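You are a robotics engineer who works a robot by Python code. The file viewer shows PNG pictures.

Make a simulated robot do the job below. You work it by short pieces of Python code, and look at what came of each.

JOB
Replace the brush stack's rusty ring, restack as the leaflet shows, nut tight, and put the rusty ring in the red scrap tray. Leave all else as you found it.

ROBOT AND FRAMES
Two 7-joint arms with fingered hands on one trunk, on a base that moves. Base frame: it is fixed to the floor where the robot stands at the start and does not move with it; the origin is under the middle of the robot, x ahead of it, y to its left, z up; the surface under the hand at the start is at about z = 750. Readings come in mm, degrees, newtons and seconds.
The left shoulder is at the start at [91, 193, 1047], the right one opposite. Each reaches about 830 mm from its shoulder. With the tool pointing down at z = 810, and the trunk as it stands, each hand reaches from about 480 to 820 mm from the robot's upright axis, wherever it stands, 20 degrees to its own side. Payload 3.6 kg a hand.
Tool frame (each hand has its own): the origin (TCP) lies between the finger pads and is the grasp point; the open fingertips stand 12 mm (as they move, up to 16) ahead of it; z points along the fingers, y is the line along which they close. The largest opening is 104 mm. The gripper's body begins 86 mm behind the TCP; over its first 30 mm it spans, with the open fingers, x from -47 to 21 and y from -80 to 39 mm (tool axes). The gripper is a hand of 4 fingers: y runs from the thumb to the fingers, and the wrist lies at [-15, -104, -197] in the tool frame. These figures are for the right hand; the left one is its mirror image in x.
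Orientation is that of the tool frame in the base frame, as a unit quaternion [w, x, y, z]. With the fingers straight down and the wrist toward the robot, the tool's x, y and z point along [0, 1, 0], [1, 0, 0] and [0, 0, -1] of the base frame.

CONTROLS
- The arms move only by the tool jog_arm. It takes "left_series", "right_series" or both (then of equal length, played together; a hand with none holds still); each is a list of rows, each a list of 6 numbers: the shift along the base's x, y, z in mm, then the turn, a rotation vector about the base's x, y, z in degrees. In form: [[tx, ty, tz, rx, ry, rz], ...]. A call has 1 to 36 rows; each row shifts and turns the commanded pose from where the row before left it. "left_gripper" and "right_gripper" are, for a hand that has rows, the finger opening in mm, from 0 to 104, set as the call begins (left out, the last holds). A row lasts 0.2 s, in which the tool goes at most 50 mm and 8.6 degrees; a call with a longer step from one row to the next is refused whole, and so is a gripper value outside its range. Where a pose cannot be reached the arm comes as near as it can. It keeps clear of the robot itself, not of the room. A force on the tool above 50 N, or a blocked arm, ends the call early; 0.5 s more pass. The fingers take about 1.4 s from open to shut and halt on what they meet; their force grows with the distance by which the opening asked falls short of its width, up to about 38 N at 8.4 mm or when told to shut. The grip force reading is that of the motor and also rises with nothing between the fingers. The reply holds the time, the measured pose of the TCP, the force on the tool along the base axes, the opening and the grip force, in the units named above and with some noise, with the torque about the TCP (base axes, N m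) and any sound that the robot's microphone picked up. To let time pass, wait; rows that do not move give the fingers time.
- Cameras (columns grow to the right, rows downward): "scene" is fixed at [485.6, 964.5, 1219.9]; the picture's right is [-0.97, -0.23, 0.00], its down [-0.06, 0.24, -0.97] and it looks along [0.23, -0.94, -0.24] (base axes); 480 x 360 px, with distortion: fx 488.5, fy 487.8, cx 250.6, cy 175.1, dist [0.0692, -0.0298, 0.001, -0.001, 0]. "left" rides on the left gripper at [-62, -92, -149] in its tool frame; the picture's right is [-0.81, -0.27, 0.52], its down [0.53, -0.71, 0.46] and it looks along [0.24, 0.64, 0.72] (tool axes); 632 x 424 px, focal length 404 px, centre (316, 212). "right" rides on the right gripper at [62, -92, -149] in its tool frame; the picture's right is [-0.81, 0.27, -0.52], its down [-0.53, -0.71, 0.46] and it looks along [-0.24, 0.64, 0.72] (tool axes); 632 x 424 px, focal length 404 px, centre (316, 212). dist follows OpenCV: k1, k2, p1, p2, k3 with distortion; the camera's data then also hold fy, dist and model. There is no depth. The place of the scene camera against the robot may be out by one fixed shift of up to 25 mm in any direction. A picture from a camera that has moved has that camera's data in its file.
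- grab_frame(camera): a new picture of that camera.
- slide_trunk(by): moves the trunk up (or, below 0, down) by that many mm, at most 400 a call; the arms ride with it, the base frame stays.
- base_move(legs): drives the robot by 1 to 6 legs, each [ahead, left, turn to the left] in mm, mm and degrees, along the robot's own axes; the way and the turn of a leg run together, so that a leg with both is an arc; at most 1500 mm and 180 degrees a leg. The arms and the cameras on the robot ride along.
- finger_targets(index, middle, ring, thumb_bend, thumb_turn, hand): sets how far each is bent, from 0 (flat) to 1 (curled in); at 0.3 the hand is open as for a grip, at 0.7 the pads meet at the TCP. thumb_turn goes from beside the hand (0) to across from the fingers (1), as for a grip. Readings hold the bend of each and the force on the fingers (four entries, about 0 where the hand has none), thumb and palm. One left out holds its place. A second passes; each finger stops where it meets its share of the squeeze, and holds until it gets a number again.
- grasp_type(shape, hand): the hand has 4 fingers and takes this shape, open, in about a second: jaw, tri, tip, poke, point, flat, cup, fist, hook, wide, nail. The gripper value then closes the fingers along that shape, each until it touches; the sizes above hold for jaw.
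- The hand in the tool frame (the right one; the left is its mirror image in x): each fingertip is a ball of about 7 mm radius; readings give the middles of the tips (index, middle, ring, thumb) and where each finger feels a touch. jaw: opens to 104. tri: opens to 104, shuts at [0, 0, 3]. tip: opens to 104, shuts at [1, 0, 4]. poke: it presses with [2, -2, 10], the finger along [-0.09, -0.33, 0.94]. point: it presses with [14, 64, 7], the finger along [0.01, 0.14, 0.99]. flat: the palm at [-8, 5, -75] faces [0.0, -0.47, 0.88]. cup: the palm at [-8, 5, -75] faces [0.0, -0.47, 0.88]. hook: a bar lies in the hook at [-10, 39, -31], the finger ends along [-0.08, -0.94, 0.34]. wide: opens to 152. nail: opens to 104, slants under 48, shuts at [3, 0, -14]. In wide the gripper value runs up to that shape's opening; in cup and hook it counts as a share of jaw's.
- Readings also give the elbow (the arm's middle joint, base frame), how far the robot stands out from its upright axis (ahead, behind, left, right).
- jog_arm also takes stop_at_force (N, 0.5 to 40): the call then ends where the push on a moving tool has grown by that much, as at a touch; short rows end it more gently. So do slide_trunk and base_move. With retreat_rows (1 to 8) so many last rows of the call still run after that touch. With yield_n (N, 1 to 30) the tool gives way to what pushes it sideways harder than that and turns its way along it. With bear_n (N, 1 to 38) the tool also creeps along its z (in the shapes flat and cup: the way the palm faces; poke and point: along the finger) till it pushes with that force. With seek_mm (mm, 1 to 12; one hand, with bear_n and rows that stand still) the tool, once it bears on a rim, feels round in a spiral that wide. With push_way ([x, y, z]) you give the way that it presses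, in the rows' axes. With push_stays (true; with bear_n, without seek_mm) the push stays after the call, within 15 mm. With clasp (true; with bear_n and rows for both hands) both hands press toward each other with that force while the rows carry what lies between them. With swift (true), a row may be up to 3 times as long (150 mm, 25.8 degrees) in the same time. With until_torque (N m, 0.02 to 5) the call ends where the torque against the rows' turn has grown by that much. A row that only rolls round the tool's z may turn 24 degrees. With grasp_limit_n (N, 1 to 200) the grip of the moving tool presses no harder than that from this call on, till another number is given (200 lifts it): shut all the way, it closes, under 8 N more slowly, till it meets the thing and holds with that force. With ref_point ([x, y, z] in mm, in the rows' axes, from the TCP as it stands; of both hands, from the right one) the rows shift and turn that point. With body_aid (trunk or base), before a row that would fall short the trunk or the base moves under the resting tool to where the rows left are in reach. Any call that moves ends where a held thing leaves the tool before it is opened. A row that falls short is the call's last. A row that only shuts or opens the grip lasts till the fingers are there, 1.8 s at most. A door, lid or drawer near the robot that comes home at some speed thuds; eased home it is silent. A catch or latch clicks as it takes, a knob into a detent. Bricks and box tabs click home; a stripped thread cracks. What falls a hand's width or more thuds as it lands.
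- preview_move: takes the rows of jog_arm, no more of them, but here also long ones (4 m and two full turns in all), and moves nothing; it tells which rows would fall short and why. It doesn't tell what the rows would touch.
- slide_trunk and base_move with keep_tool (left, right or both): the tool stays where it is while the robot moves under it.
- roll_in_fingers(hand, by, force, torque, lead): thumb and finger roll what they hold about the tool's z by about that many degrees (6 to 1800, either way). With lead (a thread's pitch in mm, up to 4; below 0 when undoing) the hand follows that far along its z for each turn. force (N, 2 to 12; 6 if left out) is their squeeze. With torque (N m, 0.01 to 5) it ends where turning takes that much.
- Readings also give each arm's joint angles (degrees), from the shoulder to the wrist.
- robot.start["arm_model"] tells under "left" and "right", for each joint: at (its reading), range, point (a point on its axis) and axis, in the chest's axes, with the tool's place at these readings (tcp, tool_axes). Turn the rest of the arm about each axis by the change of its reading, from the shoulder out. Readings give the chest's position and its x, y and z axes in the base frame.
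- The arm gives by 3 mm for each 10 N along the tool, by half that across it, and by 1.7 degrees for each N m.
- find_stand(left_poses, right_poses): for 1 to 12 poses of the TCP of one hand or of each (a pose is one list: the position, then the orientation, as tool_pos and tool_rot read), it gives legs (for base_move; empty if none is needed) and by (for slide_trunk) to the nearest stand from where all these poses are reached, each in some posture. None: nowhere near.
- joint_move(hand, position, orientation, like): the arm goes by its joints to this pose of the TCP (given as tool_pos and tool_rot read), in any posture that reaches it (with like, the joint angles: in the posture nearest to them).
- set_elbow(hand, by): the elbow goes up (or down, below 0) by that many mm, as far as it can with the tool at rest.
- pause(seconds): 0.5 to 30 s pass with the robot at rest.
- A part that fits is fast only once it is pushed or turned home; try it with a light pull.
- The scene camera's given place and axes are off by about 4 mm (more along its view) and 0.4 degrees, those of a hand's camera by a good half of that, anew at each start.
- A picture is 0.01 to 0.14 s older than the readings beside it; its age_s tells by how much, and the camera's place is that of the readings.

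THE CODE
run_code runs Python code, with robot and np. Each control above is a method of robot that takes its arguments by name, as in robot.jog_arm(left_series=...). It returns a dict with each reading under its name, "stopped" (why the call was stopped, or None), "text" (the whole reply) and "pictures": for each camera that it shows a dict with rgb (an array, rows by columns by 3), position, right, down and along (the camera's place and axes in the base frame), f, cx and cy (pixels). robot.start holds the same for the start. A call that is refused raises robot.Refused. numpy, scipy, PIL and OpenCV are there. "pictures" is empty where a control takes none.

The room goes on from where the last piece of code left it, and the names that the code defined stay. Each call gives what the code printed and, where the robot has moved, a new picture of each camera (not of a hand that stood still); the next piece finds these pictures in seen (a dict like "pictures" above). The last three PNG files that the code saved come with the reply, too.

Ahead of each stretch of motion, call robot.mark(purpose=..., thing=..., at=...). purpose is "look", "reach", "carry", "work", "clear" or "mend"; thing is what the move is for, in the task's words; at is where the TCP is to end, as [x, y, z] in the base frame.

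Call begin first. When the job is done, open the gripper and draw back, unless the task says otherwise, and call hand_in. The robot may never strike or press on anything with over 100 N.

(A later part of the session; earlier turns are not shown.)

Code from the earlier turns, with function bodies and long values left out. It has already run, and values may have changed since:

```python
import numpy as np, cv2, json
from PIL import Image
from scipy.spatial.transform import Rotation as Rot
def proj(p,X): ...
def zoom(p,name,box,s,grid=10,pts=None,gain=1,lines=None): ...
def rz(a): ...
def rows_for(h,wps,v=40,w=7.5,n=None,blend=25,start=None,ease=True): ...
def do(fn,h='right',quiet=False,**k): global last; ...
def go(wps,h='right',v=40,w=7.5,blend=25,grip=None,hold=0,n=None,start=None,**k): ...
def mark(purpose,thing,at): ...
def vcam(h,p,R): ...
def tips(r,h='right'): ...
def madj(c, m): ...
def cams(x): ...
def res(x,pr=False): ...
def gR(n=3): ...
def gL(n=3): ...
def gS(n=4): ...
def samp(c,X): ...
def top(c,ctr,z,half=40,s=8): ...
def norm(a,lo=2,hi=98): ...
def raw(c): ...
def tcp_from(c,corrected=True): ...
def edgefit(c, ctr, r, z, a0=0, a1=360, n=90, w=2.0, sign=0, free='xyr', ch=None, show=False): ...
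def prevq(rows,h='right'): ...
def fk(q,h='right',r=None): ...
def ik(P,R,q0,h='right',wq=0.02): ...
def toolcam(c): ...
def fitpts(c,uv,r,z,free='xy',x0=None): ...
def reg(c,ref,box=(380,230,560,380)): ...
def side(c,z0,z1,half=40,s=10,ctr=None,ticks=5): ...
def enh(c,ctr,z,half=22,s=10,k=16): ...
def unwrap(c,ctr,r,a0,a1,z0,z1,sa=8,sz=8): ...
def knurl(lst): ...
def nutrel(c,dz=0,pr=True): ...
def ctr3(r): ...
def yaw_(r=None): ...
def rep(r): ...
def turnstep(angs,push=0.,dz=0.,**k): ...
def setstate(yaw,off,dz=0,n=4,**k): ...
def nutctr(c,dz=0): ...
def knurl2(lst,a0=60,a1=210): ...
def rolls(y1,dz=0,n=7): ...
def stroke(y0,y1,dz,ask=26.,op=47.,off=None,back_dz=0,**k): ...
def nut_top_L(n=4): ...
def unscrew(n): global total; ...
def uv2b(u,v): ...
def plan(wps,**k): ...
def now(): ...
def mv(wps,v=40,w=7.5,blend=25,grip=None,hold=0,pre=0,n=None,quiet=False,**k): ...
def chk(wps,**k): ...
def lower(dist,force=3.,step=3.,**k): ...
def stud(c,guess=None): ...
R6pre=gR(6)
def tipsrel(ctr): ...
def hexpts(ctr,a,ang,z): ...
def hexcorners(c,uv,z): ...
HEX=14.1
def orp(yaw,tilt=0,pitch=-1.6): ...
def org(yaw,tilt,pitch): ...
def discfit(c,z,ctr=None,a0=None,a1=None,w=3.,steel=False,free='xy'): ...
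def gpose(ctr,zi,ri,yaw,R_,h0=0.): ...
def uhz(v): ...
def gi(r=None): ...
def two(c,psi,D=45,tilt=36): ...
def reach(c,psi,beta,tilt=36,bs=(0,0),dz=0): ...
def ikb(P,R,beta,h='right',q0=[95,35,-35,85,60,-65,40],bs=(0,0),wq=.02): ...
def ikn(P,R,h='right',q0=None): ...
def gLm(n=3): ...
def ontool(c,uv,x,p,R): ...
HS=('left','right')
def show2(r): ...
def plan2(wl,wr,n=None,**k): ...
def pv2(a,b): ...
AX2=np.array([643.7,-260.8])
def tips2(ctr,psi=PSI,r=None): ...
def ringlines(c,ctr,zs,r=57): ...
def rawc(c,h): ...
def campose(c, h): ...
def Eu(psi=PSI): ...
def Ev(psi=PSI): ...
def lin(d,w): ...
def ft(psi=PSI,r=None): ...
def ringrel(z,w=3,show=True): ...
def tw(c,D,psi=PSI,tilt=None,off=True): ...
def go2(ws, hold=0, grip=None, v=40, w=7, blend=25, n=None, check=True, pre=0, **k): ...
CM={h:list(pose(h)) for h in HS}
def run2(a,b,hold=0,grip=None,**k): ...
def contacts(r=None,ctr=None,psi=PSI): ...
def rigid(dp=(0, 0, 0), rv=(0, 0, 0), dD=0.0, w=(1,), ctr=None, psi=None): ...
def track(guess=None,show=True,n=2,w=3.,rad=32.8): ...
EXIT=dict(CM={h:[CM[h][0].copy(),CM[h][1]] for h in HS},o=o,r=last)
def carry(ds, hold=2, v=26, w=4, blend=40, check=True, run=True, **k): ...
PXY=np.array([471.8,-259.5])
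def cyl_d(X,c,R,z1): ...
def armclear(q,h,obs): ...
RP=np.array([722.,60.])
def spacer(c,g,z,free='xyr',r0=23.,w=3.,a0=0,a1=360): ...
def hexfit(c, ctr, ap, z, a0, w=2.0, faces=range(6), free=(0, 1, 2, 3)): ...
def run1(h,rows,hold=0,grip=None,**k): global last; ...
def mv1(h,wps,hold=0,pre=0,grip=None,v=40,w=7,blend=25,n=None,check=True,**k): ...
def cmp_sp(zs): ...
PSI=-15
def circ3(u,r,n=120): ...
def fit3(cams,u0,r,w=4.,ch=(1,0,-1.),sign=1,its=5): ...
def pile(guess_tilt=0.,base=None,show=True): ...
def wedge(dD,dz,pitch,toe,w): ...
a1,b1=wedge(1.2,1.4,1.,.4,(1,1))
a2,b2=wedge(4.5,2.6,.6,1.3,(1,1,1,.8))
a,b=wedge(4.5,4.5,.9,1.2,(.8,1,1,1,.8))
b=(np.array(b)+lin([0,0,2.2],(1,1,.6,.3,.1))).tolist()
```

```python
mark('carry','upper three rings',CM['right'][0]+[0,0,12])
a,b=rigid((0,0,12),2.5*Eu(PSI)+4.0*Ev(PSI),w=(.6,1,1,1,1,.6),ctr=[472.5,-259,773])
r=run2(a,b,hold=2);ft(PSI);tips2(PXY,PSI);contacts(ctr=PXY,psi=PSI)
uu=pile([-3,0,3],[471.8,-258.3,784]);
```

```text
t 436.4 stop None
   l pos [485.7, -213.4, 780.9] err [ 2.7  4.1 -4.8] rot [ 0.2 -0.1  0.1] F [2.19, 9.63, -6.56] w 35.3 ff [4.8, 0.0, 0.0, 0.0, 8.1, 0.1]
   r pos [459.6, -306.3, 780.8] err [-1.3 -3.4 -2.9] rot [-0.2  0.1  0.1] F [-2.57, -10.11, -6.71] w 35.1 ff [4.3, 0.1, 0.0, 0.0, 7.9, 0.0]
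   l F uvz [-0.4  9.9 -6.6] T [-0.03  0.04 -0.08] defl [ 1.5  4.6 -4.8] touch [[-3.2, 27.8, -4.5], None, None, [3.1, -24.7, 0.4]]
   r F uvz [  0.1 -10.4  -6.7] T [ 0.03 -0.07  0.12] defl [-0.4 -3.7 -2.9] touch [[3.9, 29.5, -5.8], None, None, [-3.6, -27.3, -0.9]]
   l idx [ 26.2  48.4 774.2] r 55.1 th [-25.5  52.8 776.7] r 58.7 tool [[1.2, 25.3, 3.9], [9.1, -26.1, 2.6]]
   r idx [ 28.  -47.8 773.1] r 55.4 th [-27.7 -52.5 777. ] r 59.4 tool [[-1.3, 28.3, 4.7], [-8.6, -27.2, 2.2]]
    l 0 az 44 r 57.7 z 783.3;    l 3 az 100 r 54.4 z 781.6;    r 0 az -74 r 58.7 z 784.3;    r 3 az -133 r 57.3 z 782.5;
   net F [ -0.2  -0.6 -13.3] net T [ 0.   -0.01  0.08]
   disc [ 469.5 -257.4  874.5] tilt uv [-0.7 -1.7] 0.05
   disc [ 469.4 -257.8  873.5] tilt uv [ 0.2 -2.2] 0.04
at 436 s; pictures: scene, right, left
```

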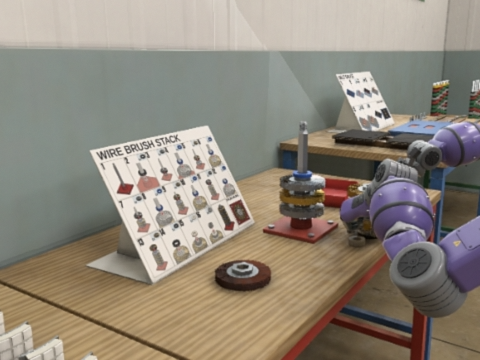

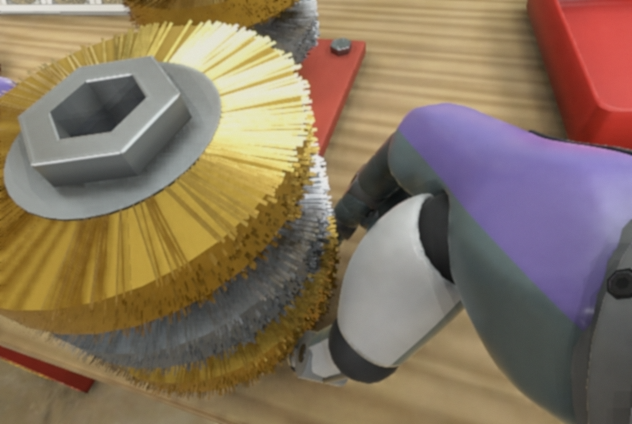

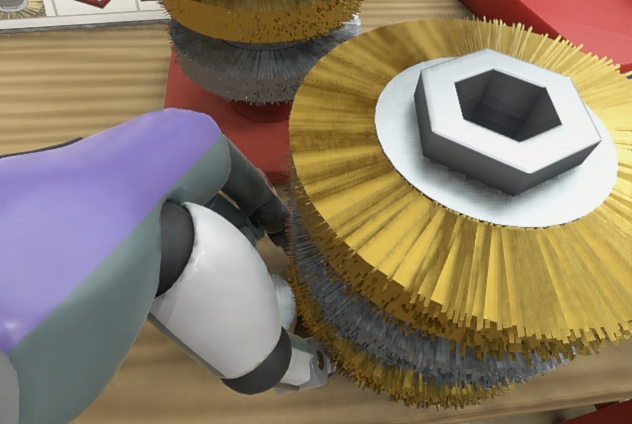

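```python
def adj2(dD=0,dz=0,pitch=0,toe=0,tilt=0,w=(.6,1,1,1,.6)):
    w=np.array(w,float);w/=w.sum();out=[]
    for sg in (1,-1):
        d=-sg*dD*Ev(PSI)+[0,0,dz];rv=pitch*Ev(PSI)+[0,0,sg*toe]-sg*tilt*Eu(PSI)
        out.append([[float(x) for x in np.r_[d,rv]*s] for s in w])
    return out
a,b=adj2(dD=1.2,dz=4,pitch=.6,toe=2.0,tilt=6)
r=run2(a,b,hold=2);ft(PSI);tips2(PXY,PSI);contacts(ctr=PXY,psi=PSI)
uu=pile([-3,0,3],[471.8,-258.3,788]);
for h in HS: print(h,r[h+'_bend'],r[h+'_gripper_force'])
```

```text
t 437.9 stop None
   l pos [485.8, -213.8, 787.3] err [ 3.1  4.8 -2.4] rot [ 0.4 -0.1  0.1] F [3.15, 10.86, -6.35] w 35.3 ff [4.9, 0.0, 0.0, 0.1, 8.0, 0.1]
   r pos [459.9, -305.5, 786.4] err [-1.3 -3.8 -1.3] rot [-0.2  0.3 -0.1] F [-2.62, -10.41, -6.39] w 35.4 ff [5.4, 0.1, 0.0, 0.0, 7.9, 0.1]
   l F uvz [ 0.2 11.3 -6.4] T [-0.02  0.03 -0.11] defl [ 1.7  5.5 -2.4] touch [[-4.6, 28.7, -4.2], None, None, [2.9, -26.7, -2.5]]
   r F uvz [  0.2 -10.7  -6.4] T [0.05 0.   0.1 ] defl [-0.3 -4.  -1.3] touch [[4.8, 30.8, -6.4], None, None, [-3.4, -27.3, -3.4]]
   l idx [ 28.   48.3 779.7] r 55.8 th [-26.5  51.8 783.8] r 58.2 tool [[1.4, 27.0, 4.3], [9.3, -27.1, 1.5]]
   r idx [ 28.  -47.1 778.3] r 54.8 th [-27.8 -50.2 782.6] r 57.4 tool [[-1.3, 28.3, 4.7], [-8.6, -27.2, 2.2]]
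    l 0 az 43 r 58.1 z 789.8;    l 3 az 102 r 55.4 z 790.8;    r 0 az -73 r 59.9 z 790.1;    r 3 az -133 r 57.1 z 790.2;
   net F [  0.4   0.6 -12.7] net T [0.03 0.04 0.  ]
   disc [ 474.  -258.3  879.2] tilt uv [0.  0.7] 0.07
   disc [ 473.7 -261.8  880.9] tilt uv [1.1 0.2] 0.05
left [0.53, 0.94, 0.96, 0.55, 1.0] 0.4
right [0.52, 0.94, 0.96, 0.55, 1.0] 1.2
at 438 s; pictures: scene, right, left
```

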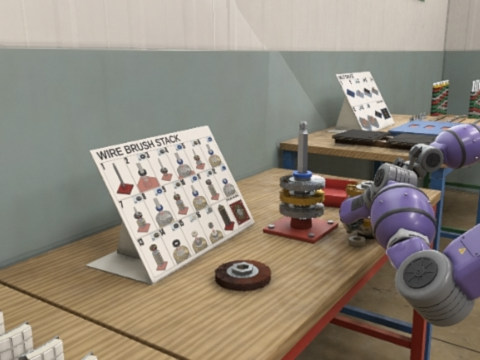

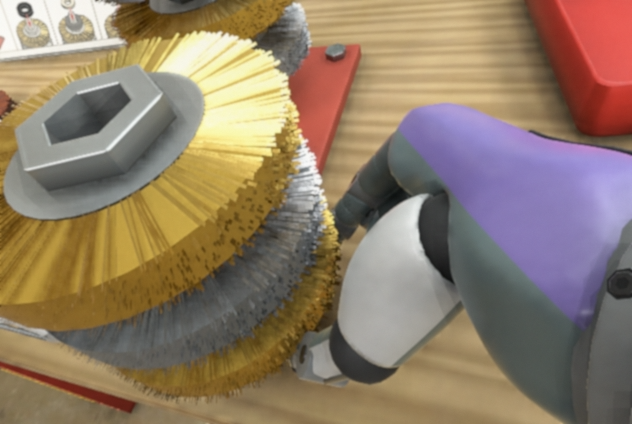

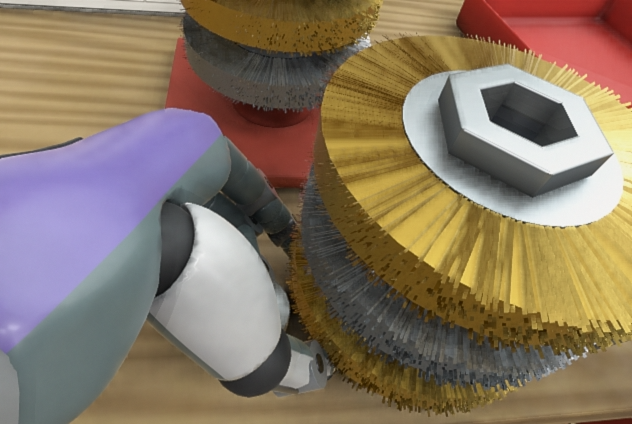

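```python
base=np.array([473.2,-259.8,790.]);d=np.array([644.6,-259.6])-base[:2]
mark('carry','upper three rings',CM['right'][0]+[d[0],d[1],272])
carry([((d[0]*.2,d[1]*.2,200),0),((d[0]*.35,d[1]*.35,274),0),((d[0],d[1],274),0)],run=False,v=22)
r=carry([((d[0]*.05,d[1]*.05,60),0),((d[0]*.25,d[1]*.25,230),0)],v=22,hold=1)
if r:
    c2=base[:2]+.25*d;ft(PSI);tips2(c2,PSI);contacts(ctr=c2,psi=PSI);uu=pile([-3,0,3],np.r_[c2,1020])
```

```text
20 ['every row is in reach']
13 ['every row is in reach']
t 441.0 stop None
   l pos [528.0, -214.8, 1017.5] err [ 2.4  3.8 -2.2] rot [ 0.2 -0.   0.2] F [2.0, 10.0, -6.3] w 36.0 ff [5.5, 0.0, 0.0, 0.1, 7.3, 0.0]
   r pos [501.8, -304.0, 1017.6] err [-2.3 -2.3 -0.1] rot [ 0.1  0.2 -0.2] F [-2.7, -9.0, -6.3] w 36.8 ff [5.6, 0.0, 0.1, 0.0, 7.3, 0.0]
   l F uvz [-0.7 10.2 -6.3] T [-0.02  0.03 -0.08] defl [ 1.4  4.3 -2.2] touch [[-4.3, 28.8, -3.7], None, None, [2.5, -27.2, -3.4]]
   r F uvz [-0.3 -9.4 -6.3] T [0.06 0.04 0.08] defl [-1.6 -2.8 -0.1] touch [[4.0, 31.6, -7.3], None, None, [-2.0, -27.3, -4.5]]
   l idx [  26.4   46.4 1008.8] r 53.3 th [ -28.7   48.5 1014.2] r 56.3 tool [[1.5, 27.3, 5.5], [7.7, -27.7, 2.7]]
   r idx [  25.8  -45.7 1009.6] r 52.5 th [ -30.3  -47.8 1013.4] r 56.6 tool [[-0.9, 28.8, 4.9], [-8.0, -27.0, 3.3]]
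    l 0 az 44 r 56.1 z 1019.3;    l 3 az 104 r 55.5 z 1022.0;    r 0 az -75 r 59.1 z 1021.3;    r 3 az -136 r 57.2 z 1023.1;
   net F [ -0.9   0.8 -12.6] net T [0.04 0.05 0.04]
   disc [ 520.4 -258.4 1110.6] tilt uv [-1.1  2.3] 0.05
   disc [ 519.4 -260.6 1111.4] tilt uv [-0.2  1.9] 0.08
at 441 s; pictures: scene, right, left
```

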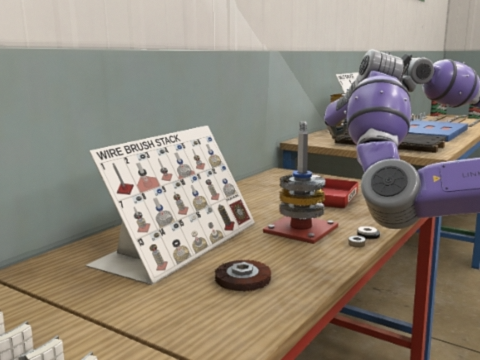

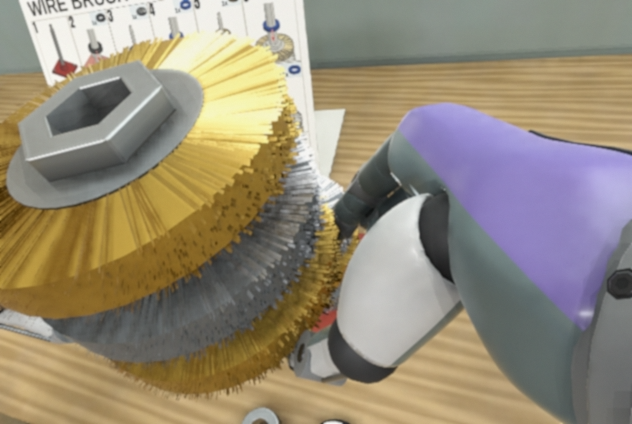

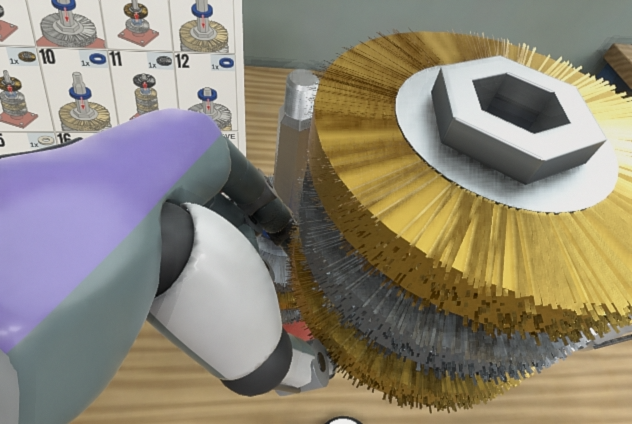

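```python
def carry3(ds,rv=(0,0,0),dD=0,ctr=None,hold=2,v=22,blend=30,run=True,**k):
    mid=(CM['left'][0]+CM['right'][0])/2;ctr=mid if ctr is None else np.array(ctr,float)
    rows=np.array(rows_for('right',[(mid+np.array(q[0],float),rz(0))+tuple(q[1:]) for q in ds],v=v,blend=blend,start=(mid,rz(0))))
    w=np.linalg.norm(rows[:,:3],axis=1);a,b=rigid((0,0,0),rv,dD,w,ctr)
    a=(np.array(a)+rows).tolist();b=(np.array(b)+rows).tolist()
    if not pv2(a,b): print('NOT RUN');return None
    return run2(a,b,hold=hold,**k)
d=np.array([644.6,-259.6])-[515.7,-259.3]
r=carry3([((d[0]*.25,d[1]*.25,38),),((d[0],d[1],38),)],-2.6*Ev(PSI)+.5*Eu(PSI),1.0,blend=25)
ft(PSI);tips2(AX2,PSI);contacts(psi=PSI);uu=pile([-3,0,3],np.r_[AX2,1059])
cL=gLm(3);cR=gR(3);cS=gS(8)
zoom(cS,'b.png',(255,60,355,150),10,lines=[proj(cS,np.array([[*AX2,950],[*AX2,1170]]))])
```

```text
9 ['every row is in reach']
t 443.5 stop None
   l pos [656.8, -217.6, 1055.2] err [ 2.6  2.3 -2.8] rot [0.1 0.7 0.4] F [2.1, 9.97, -6.61] w 35.8 ff [5.2, 0.0, 0.0, 0.1, 7.6, 0.0]
   r pos [631.8, -307.0, 1054.3] err [-1.5 -6.  -1. ] rot [-0.   0.3 -0.4] F [-1.5, -10.12, -5.88] w 33.8 ff [7.1, 0.0, 0.1, 0.1, 6.1, 0.1]
   l F uvz [-0.6 10.2 -6.6] T [-0.1   0.   -0.16] defl [ 2.   2.9 -2.8] touch [[-4.0, 29.0, -3.9], None, None, [1.6, -29.0, -4.5]]
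   r F uvz [  1.2 -10.2  -5.9] T [ 0.14 -0.    0.06] defl [ 0.1 -6.2 -1. ] touch [[3.5, 31.5, -11.4], None, None, [-0.6, -28.4, -8.1]]
   l idx [  28.3   45.1 1047.4] r 53.2 th [ -27.    47.6 1051.5] r 54.7 tool [[1.5, 27.3, 5.5], [7.8, -27.7, 1.9]]
   r idx [  26.3  -48.2 1048.8] r 54.9 th [ -25.8  -48.5 1051. ] r 54.9 tool [[-1.2, 26.2, 3.2], [-5.9, -25.7, 2.1]]
    l 0 az 42 r 56.1 z 1058.0;    l 3 az 105 r 54.2 z 1060.4;    r 0 az -75 r 64.3 z 1061.9;    r 3 az -133 r 58.7 z 1062.2;
   net F [  0.6   0.  -12.5] net T [ 0.01  0.01 -0.01]
   disc [ 648.2 -259.8 1150.2] tilt uv [-1.6  1.2] 0.11
   disc [ 647.1 -262.  1150.6] tilt uv [-0.5  1.2] 0.05
at 444 s; pictures: scene, right, left, b.png
```

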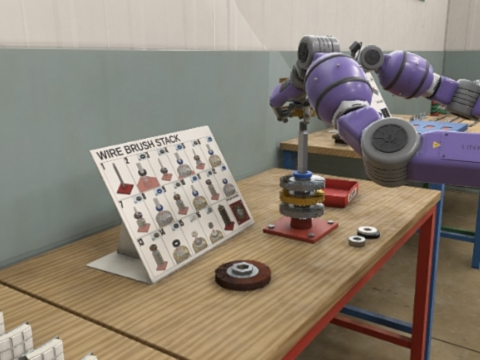

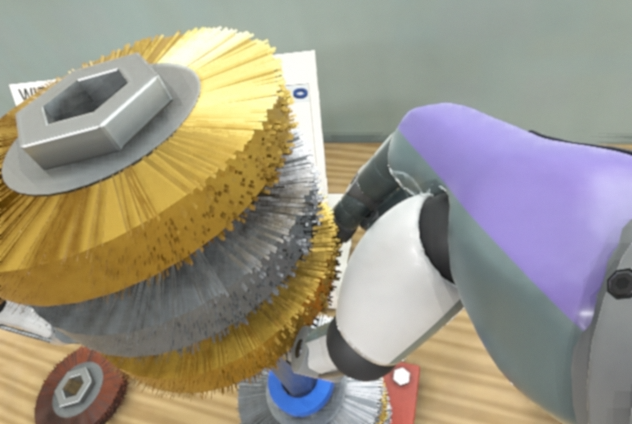

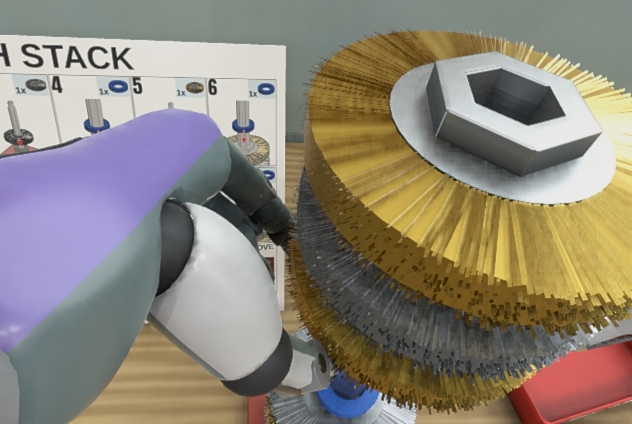

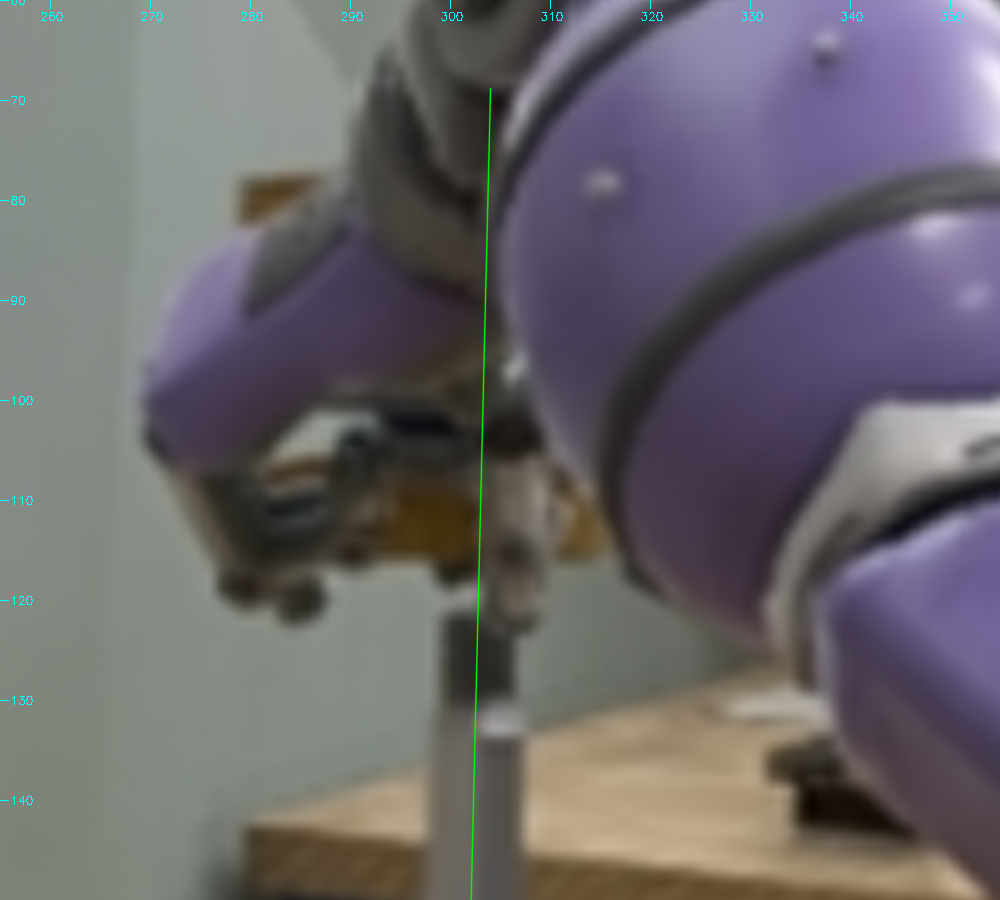

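```python
def pilefit(cs,g,name=None):
    ims=[]
    for h,c in zip(HS,cs):
        u,er,uv=fit3([c],np.r_[g,0,0],32.8,w=4,its=6)
        S=Rot.from_rotvec(np.radians([u[3],u[4],0]));hc=u[:3]+S.apply([0,0,8.3])
        e2,uv2=hexfit(c,hc[:2],12.3,hc[2],HEX,w=2.5)
        zb=u[2]-90.5
        a0,a1=((125,215) if h=='left' else (115,205))
        # lower edge of the bottom ring, brass against what lies below
        e3,uv3=edgefit(c,[644.6,-260],56.5,zb,a0=a0,a1=a1,w=4,free='xy')
        print(h,'disc',u[:3].round(1),'tilt',rz(-PSI).apply(np.r_[u[3:],0])[:2].round(1),'hex',e2.round(1),'bottom',e3.round(1))
        ims.append(zoom(c,'t.png',(270,200,632,424) if h=='left' else (0,200,362,424),3,lines=ringlines(c,[644.6,-258.5 if h=='left' else -260.5],[zb,zb+16],56.5)+ringlines(c,[644.6,-258.5 if h=='left' else -260.5],[908.2],24.6)))
    if name: Image.fromarray(np.vstack(ims)).save(name)
pilefit([EXIT['o'][h][2] for h in HS],[645,-260,1150.3],'a.png')
pilefit([cL,cR],[647.5,-261,1150.3],'b.png')
```

```text
left disc [ 645.2 -260.  1150.4] tilt [-0.1 -0.4] hex [ 645.5 -260.9   12.3    3.8    0.1] bottom [ 642.  -263.  1059.9   56.5    0.5]
right disc [ 645.9 -261.2 1150.3] tilt [ 1.1 -0.6] hex [ 647.2 -260.8   12.5    4.7    0.2] bottom [ 646.3 -256.6 1059.8   56.5    0.5]
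left disc [ 648.2 -259.9 1150.2] tilt [-1.7  1.3] hex [ 648.7 -260.    12.     0.3    0.2] bottom [ 643.6 -265.1 1059.7   56.5    0.5]
right disc [ 647.1 -262.  1150.6] tilt [-0.5  1.2] hex [ 649.4 -261.5   11.9   -1.     0.2] bottom [ 646.6 -260.6 1060.1   56.5    0.3]
at 444 s; pictures: a.png, t.png, b.png
```

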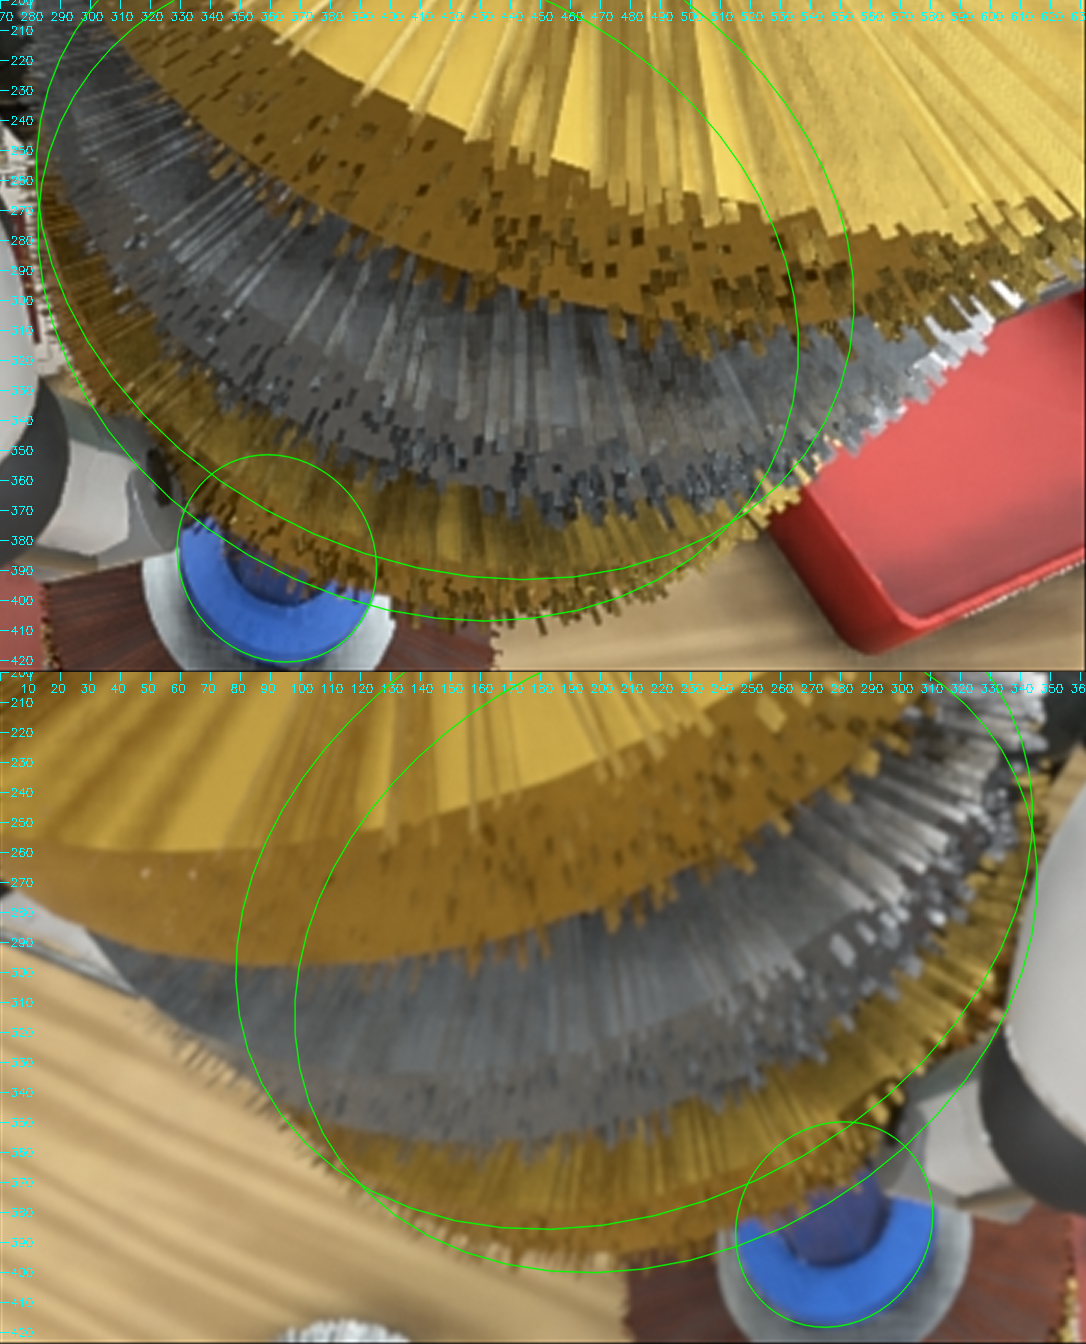

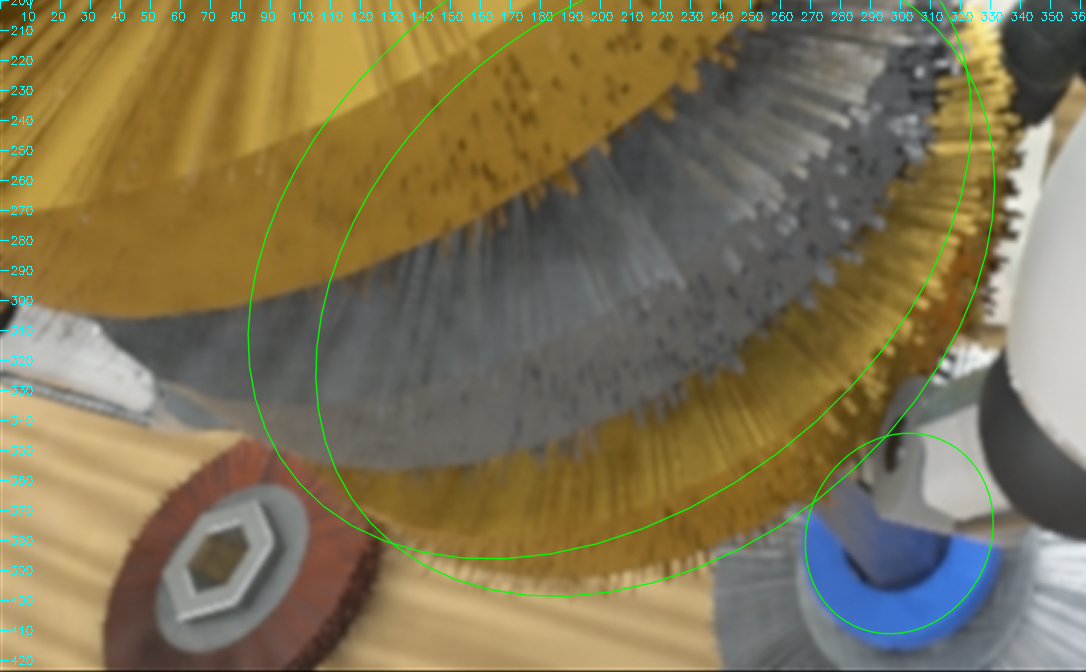

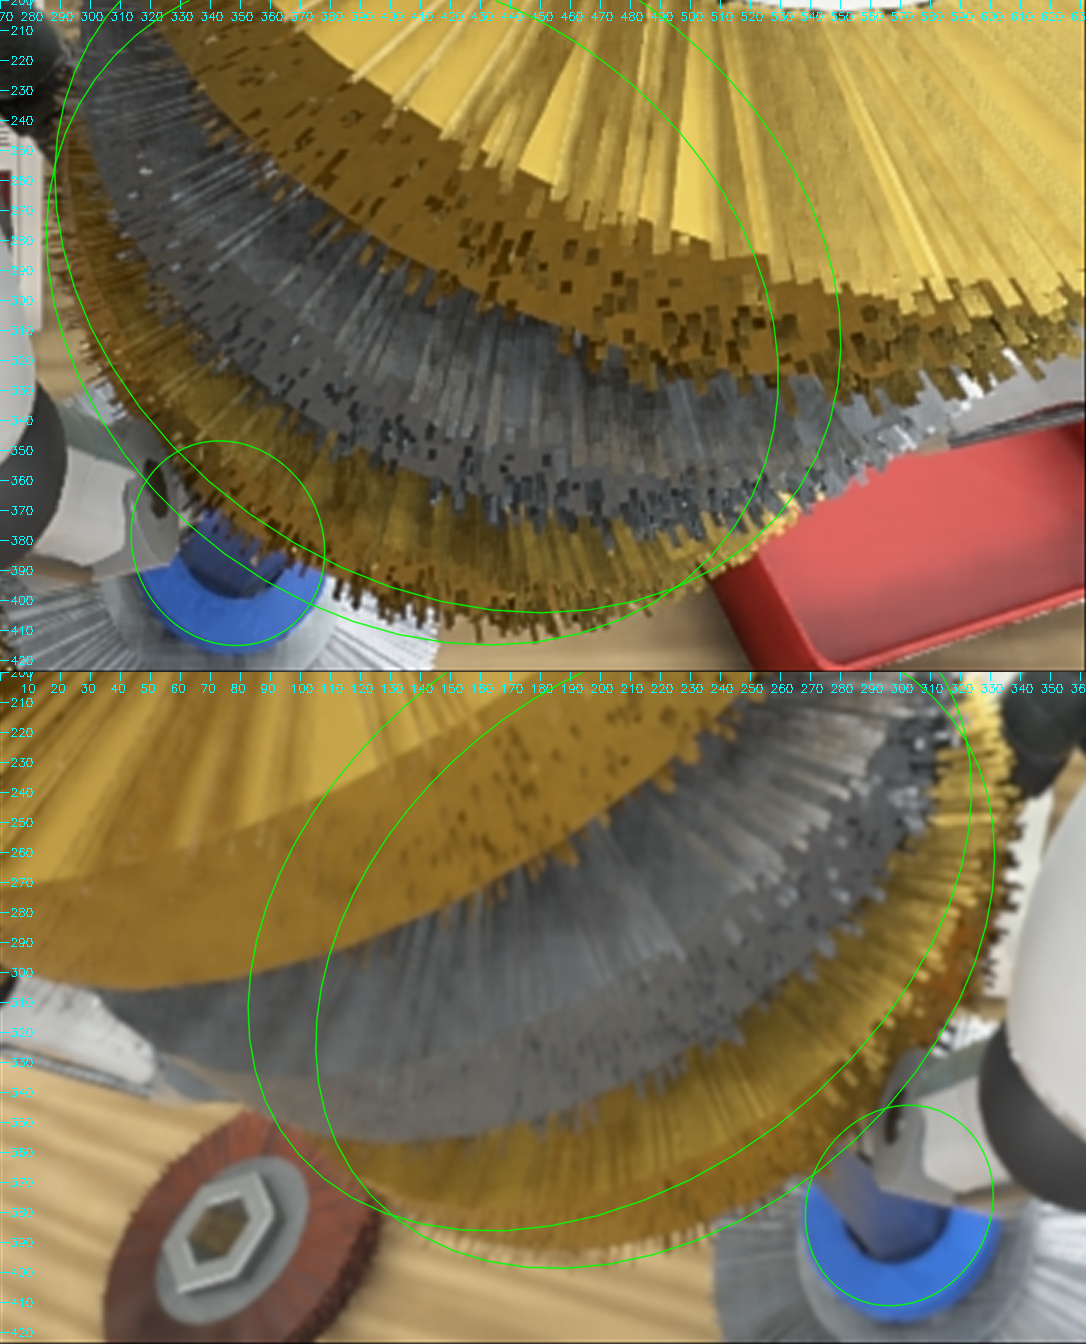

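```python
def strip(c,base,tilt,k,a0,a1,res=.25):
    # unwrap ring k (0 bottom): top face r 46..56 then rim side
    S=Rot.from_rotvec(np.radians([tilt[0],tilt[1],0]));th=np.radians(np.arange(a0,a1,res))
    prof=[(r_,18-max(0,(r_-33))*2.5/23) for r_ in np.arange(44,56.5,.25)]+[(56.5,z_) for z_ in np.arange(15.5,0,-.25)]
    X=np.array([np.c_[r_*np.cos(th),r_*np.sin(th),np.full(len(th),z_+36.2*k)] for r_,z_ in prof])
    return samp(c,base+S.apply(X.reshape(-1,3)).reshape(X.shape))
def basefrom(c,g):
    u,er,_=fit3([c],np.r_[g,0,0],32.8,w=4,its=6);S=Rot.from_rotvec(np.radians([u[3],u[4],0]));return u[:3]-S.apply([0,0,90.5]),u[3:]
sets={'exit':[EXIT['o'][h][2] for h in HS],'now':[cL,cR]};G={'exit':[645,-260,1150.3],'now':[647.5,-261,1150.3]}
ST={}
for i,(a0,a1) in enumerate(((70,200),(140,290))):
    rows_=[]
    for k in (2,1,0):
        for nm in ('exit','now'):
            c=sets[nm][i];b_,t_=basefrom(c,G[nm]);s_=strip(c,b_,t_,k,a0,a1);ST[i,k,nm]=s_
            im=np.ascontiguousarray(cv2.resize(np.clip(s_,0,255).astype(np.uint8),None,fx=2,fy=1.2));cv2.putText(im,f'R{4+k} {nm}',(3,14),0,.5,(0,255,0),1)
            for a_ in range(a0,a1,10): cv2.line(im,(int((a_-a0)*8),im.shape[0]-6),(int((a_-a0)*8),im.shape[0]),(0,255,255),1)
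            rows_.append(im)
    Image.fromarray(np.vstack(rows_)).save('ab'[i]+'.png')
```

```text
at 444 s; pictures: a.png, b.png
```

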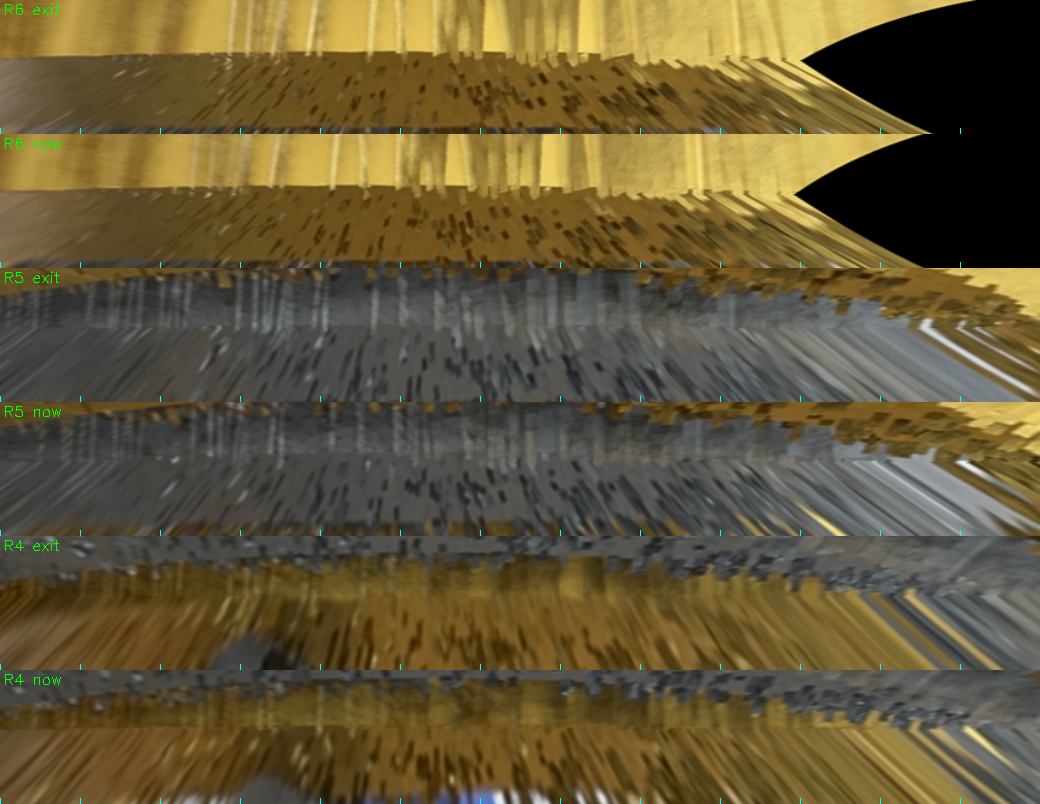

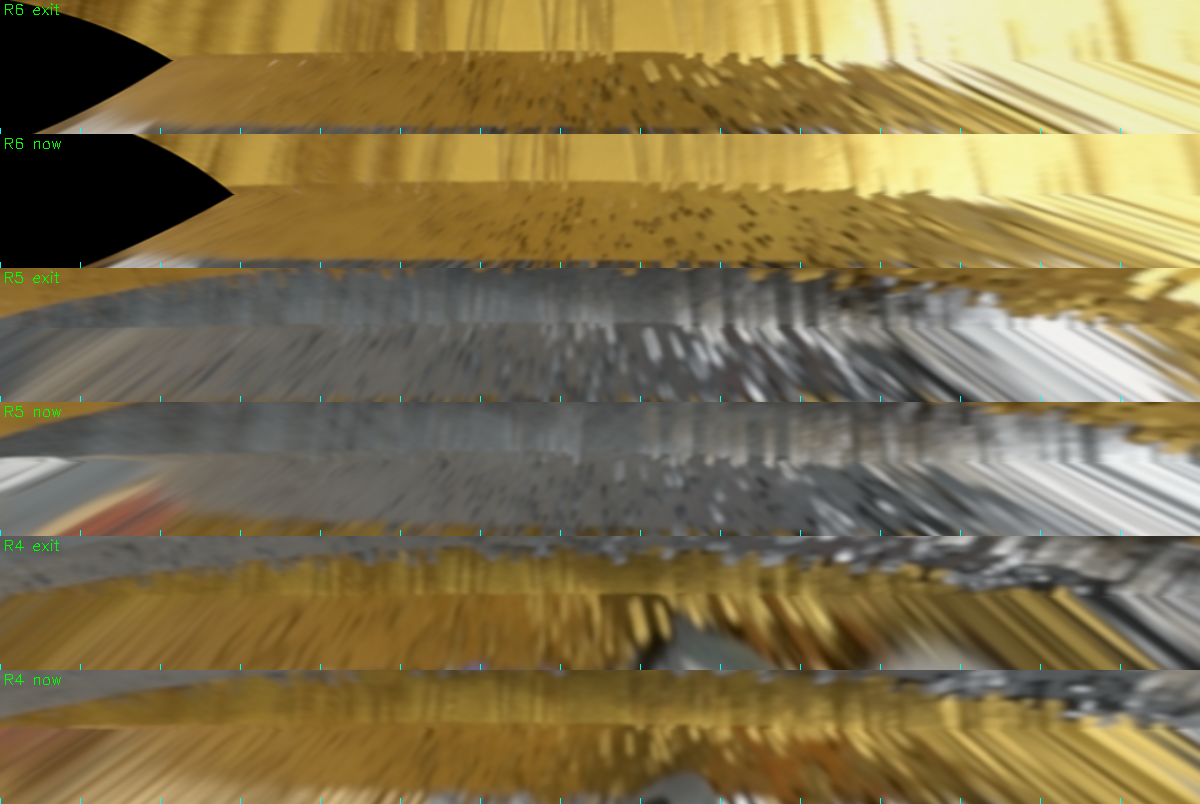

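```python
ims=[]
for nm in ('R6top','R6pre','R6g','H6g'):
    c=globals()[nm]
    try:
        e,uv=edgefit(c,AX2,32.8,998.7,a0=60,a1=200,w=3,free='xy',ch=[1,0,-1.],sign=1)
        e2,uv2=hexfit(c,e[:2],20.6,1007,HEX,w=2.5,faces=(1,2,3));print(nm,e.round(1),e2.round(1))
        s_=strip(c,np.r_[e[:2],908.2],[0,0],2,70,200);im=np.ascontiguousarray(cv2.resize(np.clip(s_,0,255).astype(np.uint8),None,fx=2,fy=1.2));cv2.putText(im,nm,(3,14),0,.5,(0,255,0),1);ims.append(im)
    except Exception as ex: print(nm,ex)
ims.append(cv2.resize(np.clip(ST[0,2,'exit'],0,255).astype(np.uint8),None,fx=2,fy=1.2));ims.append(cv2.resize(np.clip(ST[0,2,'now'],0,255).astype(np.uint8),None,fx=2,fy=1.2))
Image.fromarray(np.vstack(ims)).save('a.png')
T_=[]
for c,g in ((cL,[648.7,-260]),(cR,[649,-261.5])):
    T_.append(np.clip(top(c,g,1158.6,half=32,s=8),0,255).astype(np.uint8))
T_.append(np.clip(top(R6pre,AX2,1007,half=32,s=8),0,255).astype(np.uint8))
Image.fromarray(np.hstack(T_)).save('b.png')
```

```text
R6top [ 643.5 -260.8  998.7   32.8    0.1] [ 647.  -264.5   23.6   18.5    0.3]
R6pre [ 644.5 -259.6  998.7   32.8    0.1] [ 643.  -257.9   18.2   18.1    0.3]
R6g [ 644.6 -259.4  998.7   32.8    0.1] [ 643.2 -259.2   19.3   19.7    0.3]
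H6g [ 643.4 -260.   998.7   32.8    0.1] [ 643.7 -260.3   21.    13.3    0.1]
at 444 s; pictures: a.png, b.png
```

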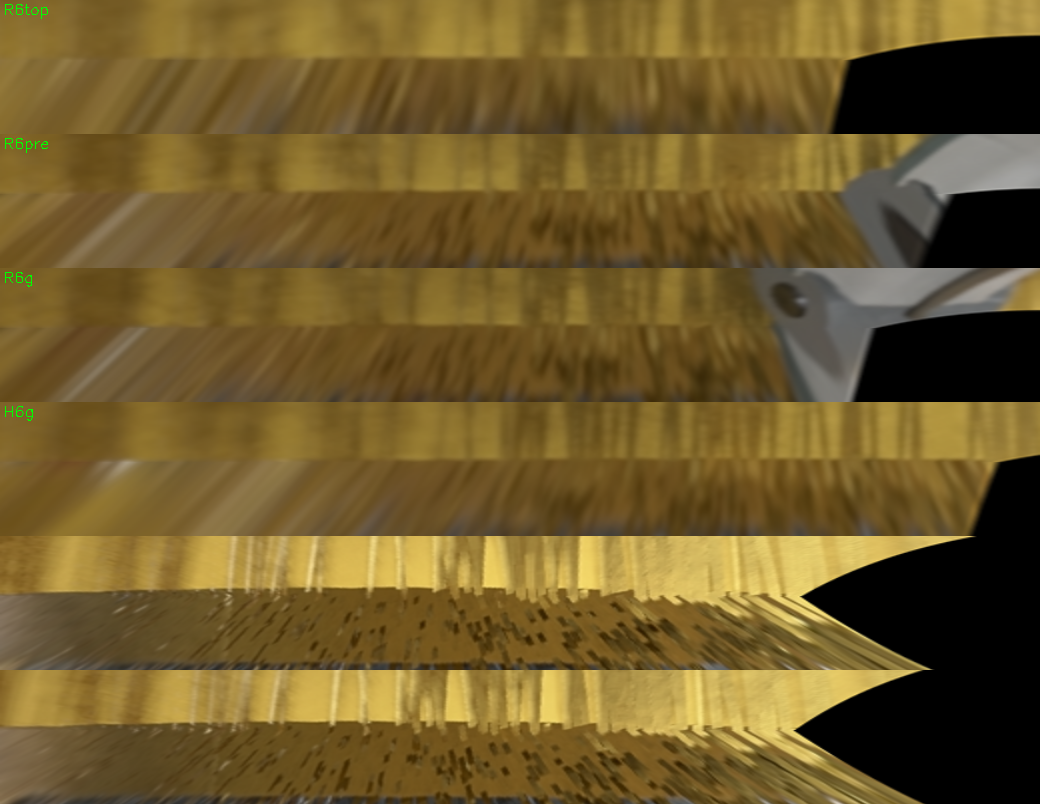

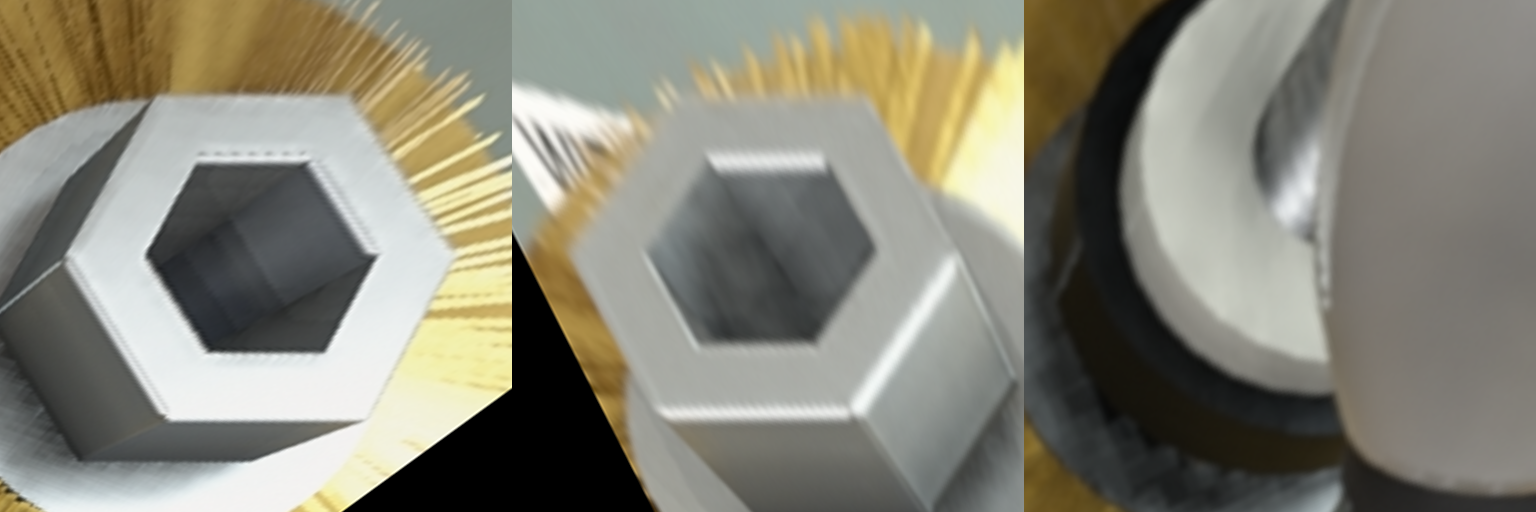

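```python
e_,uv_=hexfit(cR,RP+[-.6,-2],12.3,778.6,18,w=4);print('rusty',e_.round(1))
rv=(rz(14.)*Rot.from_rotvec(np.radians(1.3*Eu(PSI)-1.4*Ev(PSI)))).as_rotvec(degrees=True)
a,b=rigid((-.7,3.0,-6),rv,w=(.4,.8,1,1,1,.8,.4),ctr=[645.5,-262.5,1060])
if pv2(a,b):
    r=run2(a,b,hold=2);PSI=-1;ft(PSI);tips2(AX2,PSI);contacts(psi=PSI)
    cL=gLm(3);cR=gR(3);pilefit([cL,cR],[645,-260,1144.3],'b.png')
```

```text
rusty [722.1  58.9  12.    6.    0.3]
7 ['every row is in reach']
t 445.4 stop None
   l pos [646.2, -212.6, 1049.4] err [ 3.3  3.4 -3.5] rot [-0.2  0.2  0.1] F [-0.2, 9.63, -6.33] w 35.8 ff [5.9, 0.0, 0.1, 0.0, 6.7, 0.0]
   r pos [641.9, -304.8, 1045.6] err [-0.5 -5.1 -2.8] rot [ 0.2  0.1 -0.5] F [0.64, -10.16, -6.26] w 34.7 ff [6.9, 0.0, 0.0, 0.0, 6.1, 0.0]
   l F uvz [-0.4  9.6 -6.3] T [-0.02  0.03 -0.05] defl [ 3.2  3.5 -3.5] touch [[-2.4, 29.7, -3.4], None, None, [1.3, -29.1, -3.6]]
   r F uvz [  0.8 -10.1  -6.3] T [ 0.12 -0.02  0.01] defl [-0.4 -5.1 -2.8] touch [[3.1, 30.6, -11.1], None, None, [0.8, -29.0, -7.6]]
   l idx [  28.7   48.2 1042.5] r 56.1 th [ -26.9   49.7 1044.5] r 56.5 tool [[1.5, 27.3, 5.5], [7.0, -28.0, 2.9]]
   r idx [  23.2  -43.9 1040.9] r 49.6 th [ -27.8  -44.4 1040.8] r 52.4 tool [[-0.9, 24.4, 3.5], [-6.4, -26.3, 2.8]]
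    l 0 az 57 r 59.8 z 1051.8;    l 3 az 118 r 56.3 z 1053.2;    r 0 az -61 r 60.1 z 1053.4;    r 3 az -124 r 55.6 z 1053.3;
   net F [  0.4  -0.5 -12.6] net T [0.07 0.02 0.04]
left disc [ 644.7 -256.6 1143.4] tilt [-0.9  0.1] hex [ 645.1 -257.    12.2   13.7    0.1] bottom [ 643.  -262.3 1052.9   56.5    0.5]
right disc [ 644.3 -258.2 1145.2] tilt [ 0.2 -0.1] hex [ 646.3 -256.5   12.6   13.9    0.1] bottom [ 645.  -255.2 1054.7   56.5    0.4]
at 445 s; pictures: scene, right, left, t.png, b.png
```

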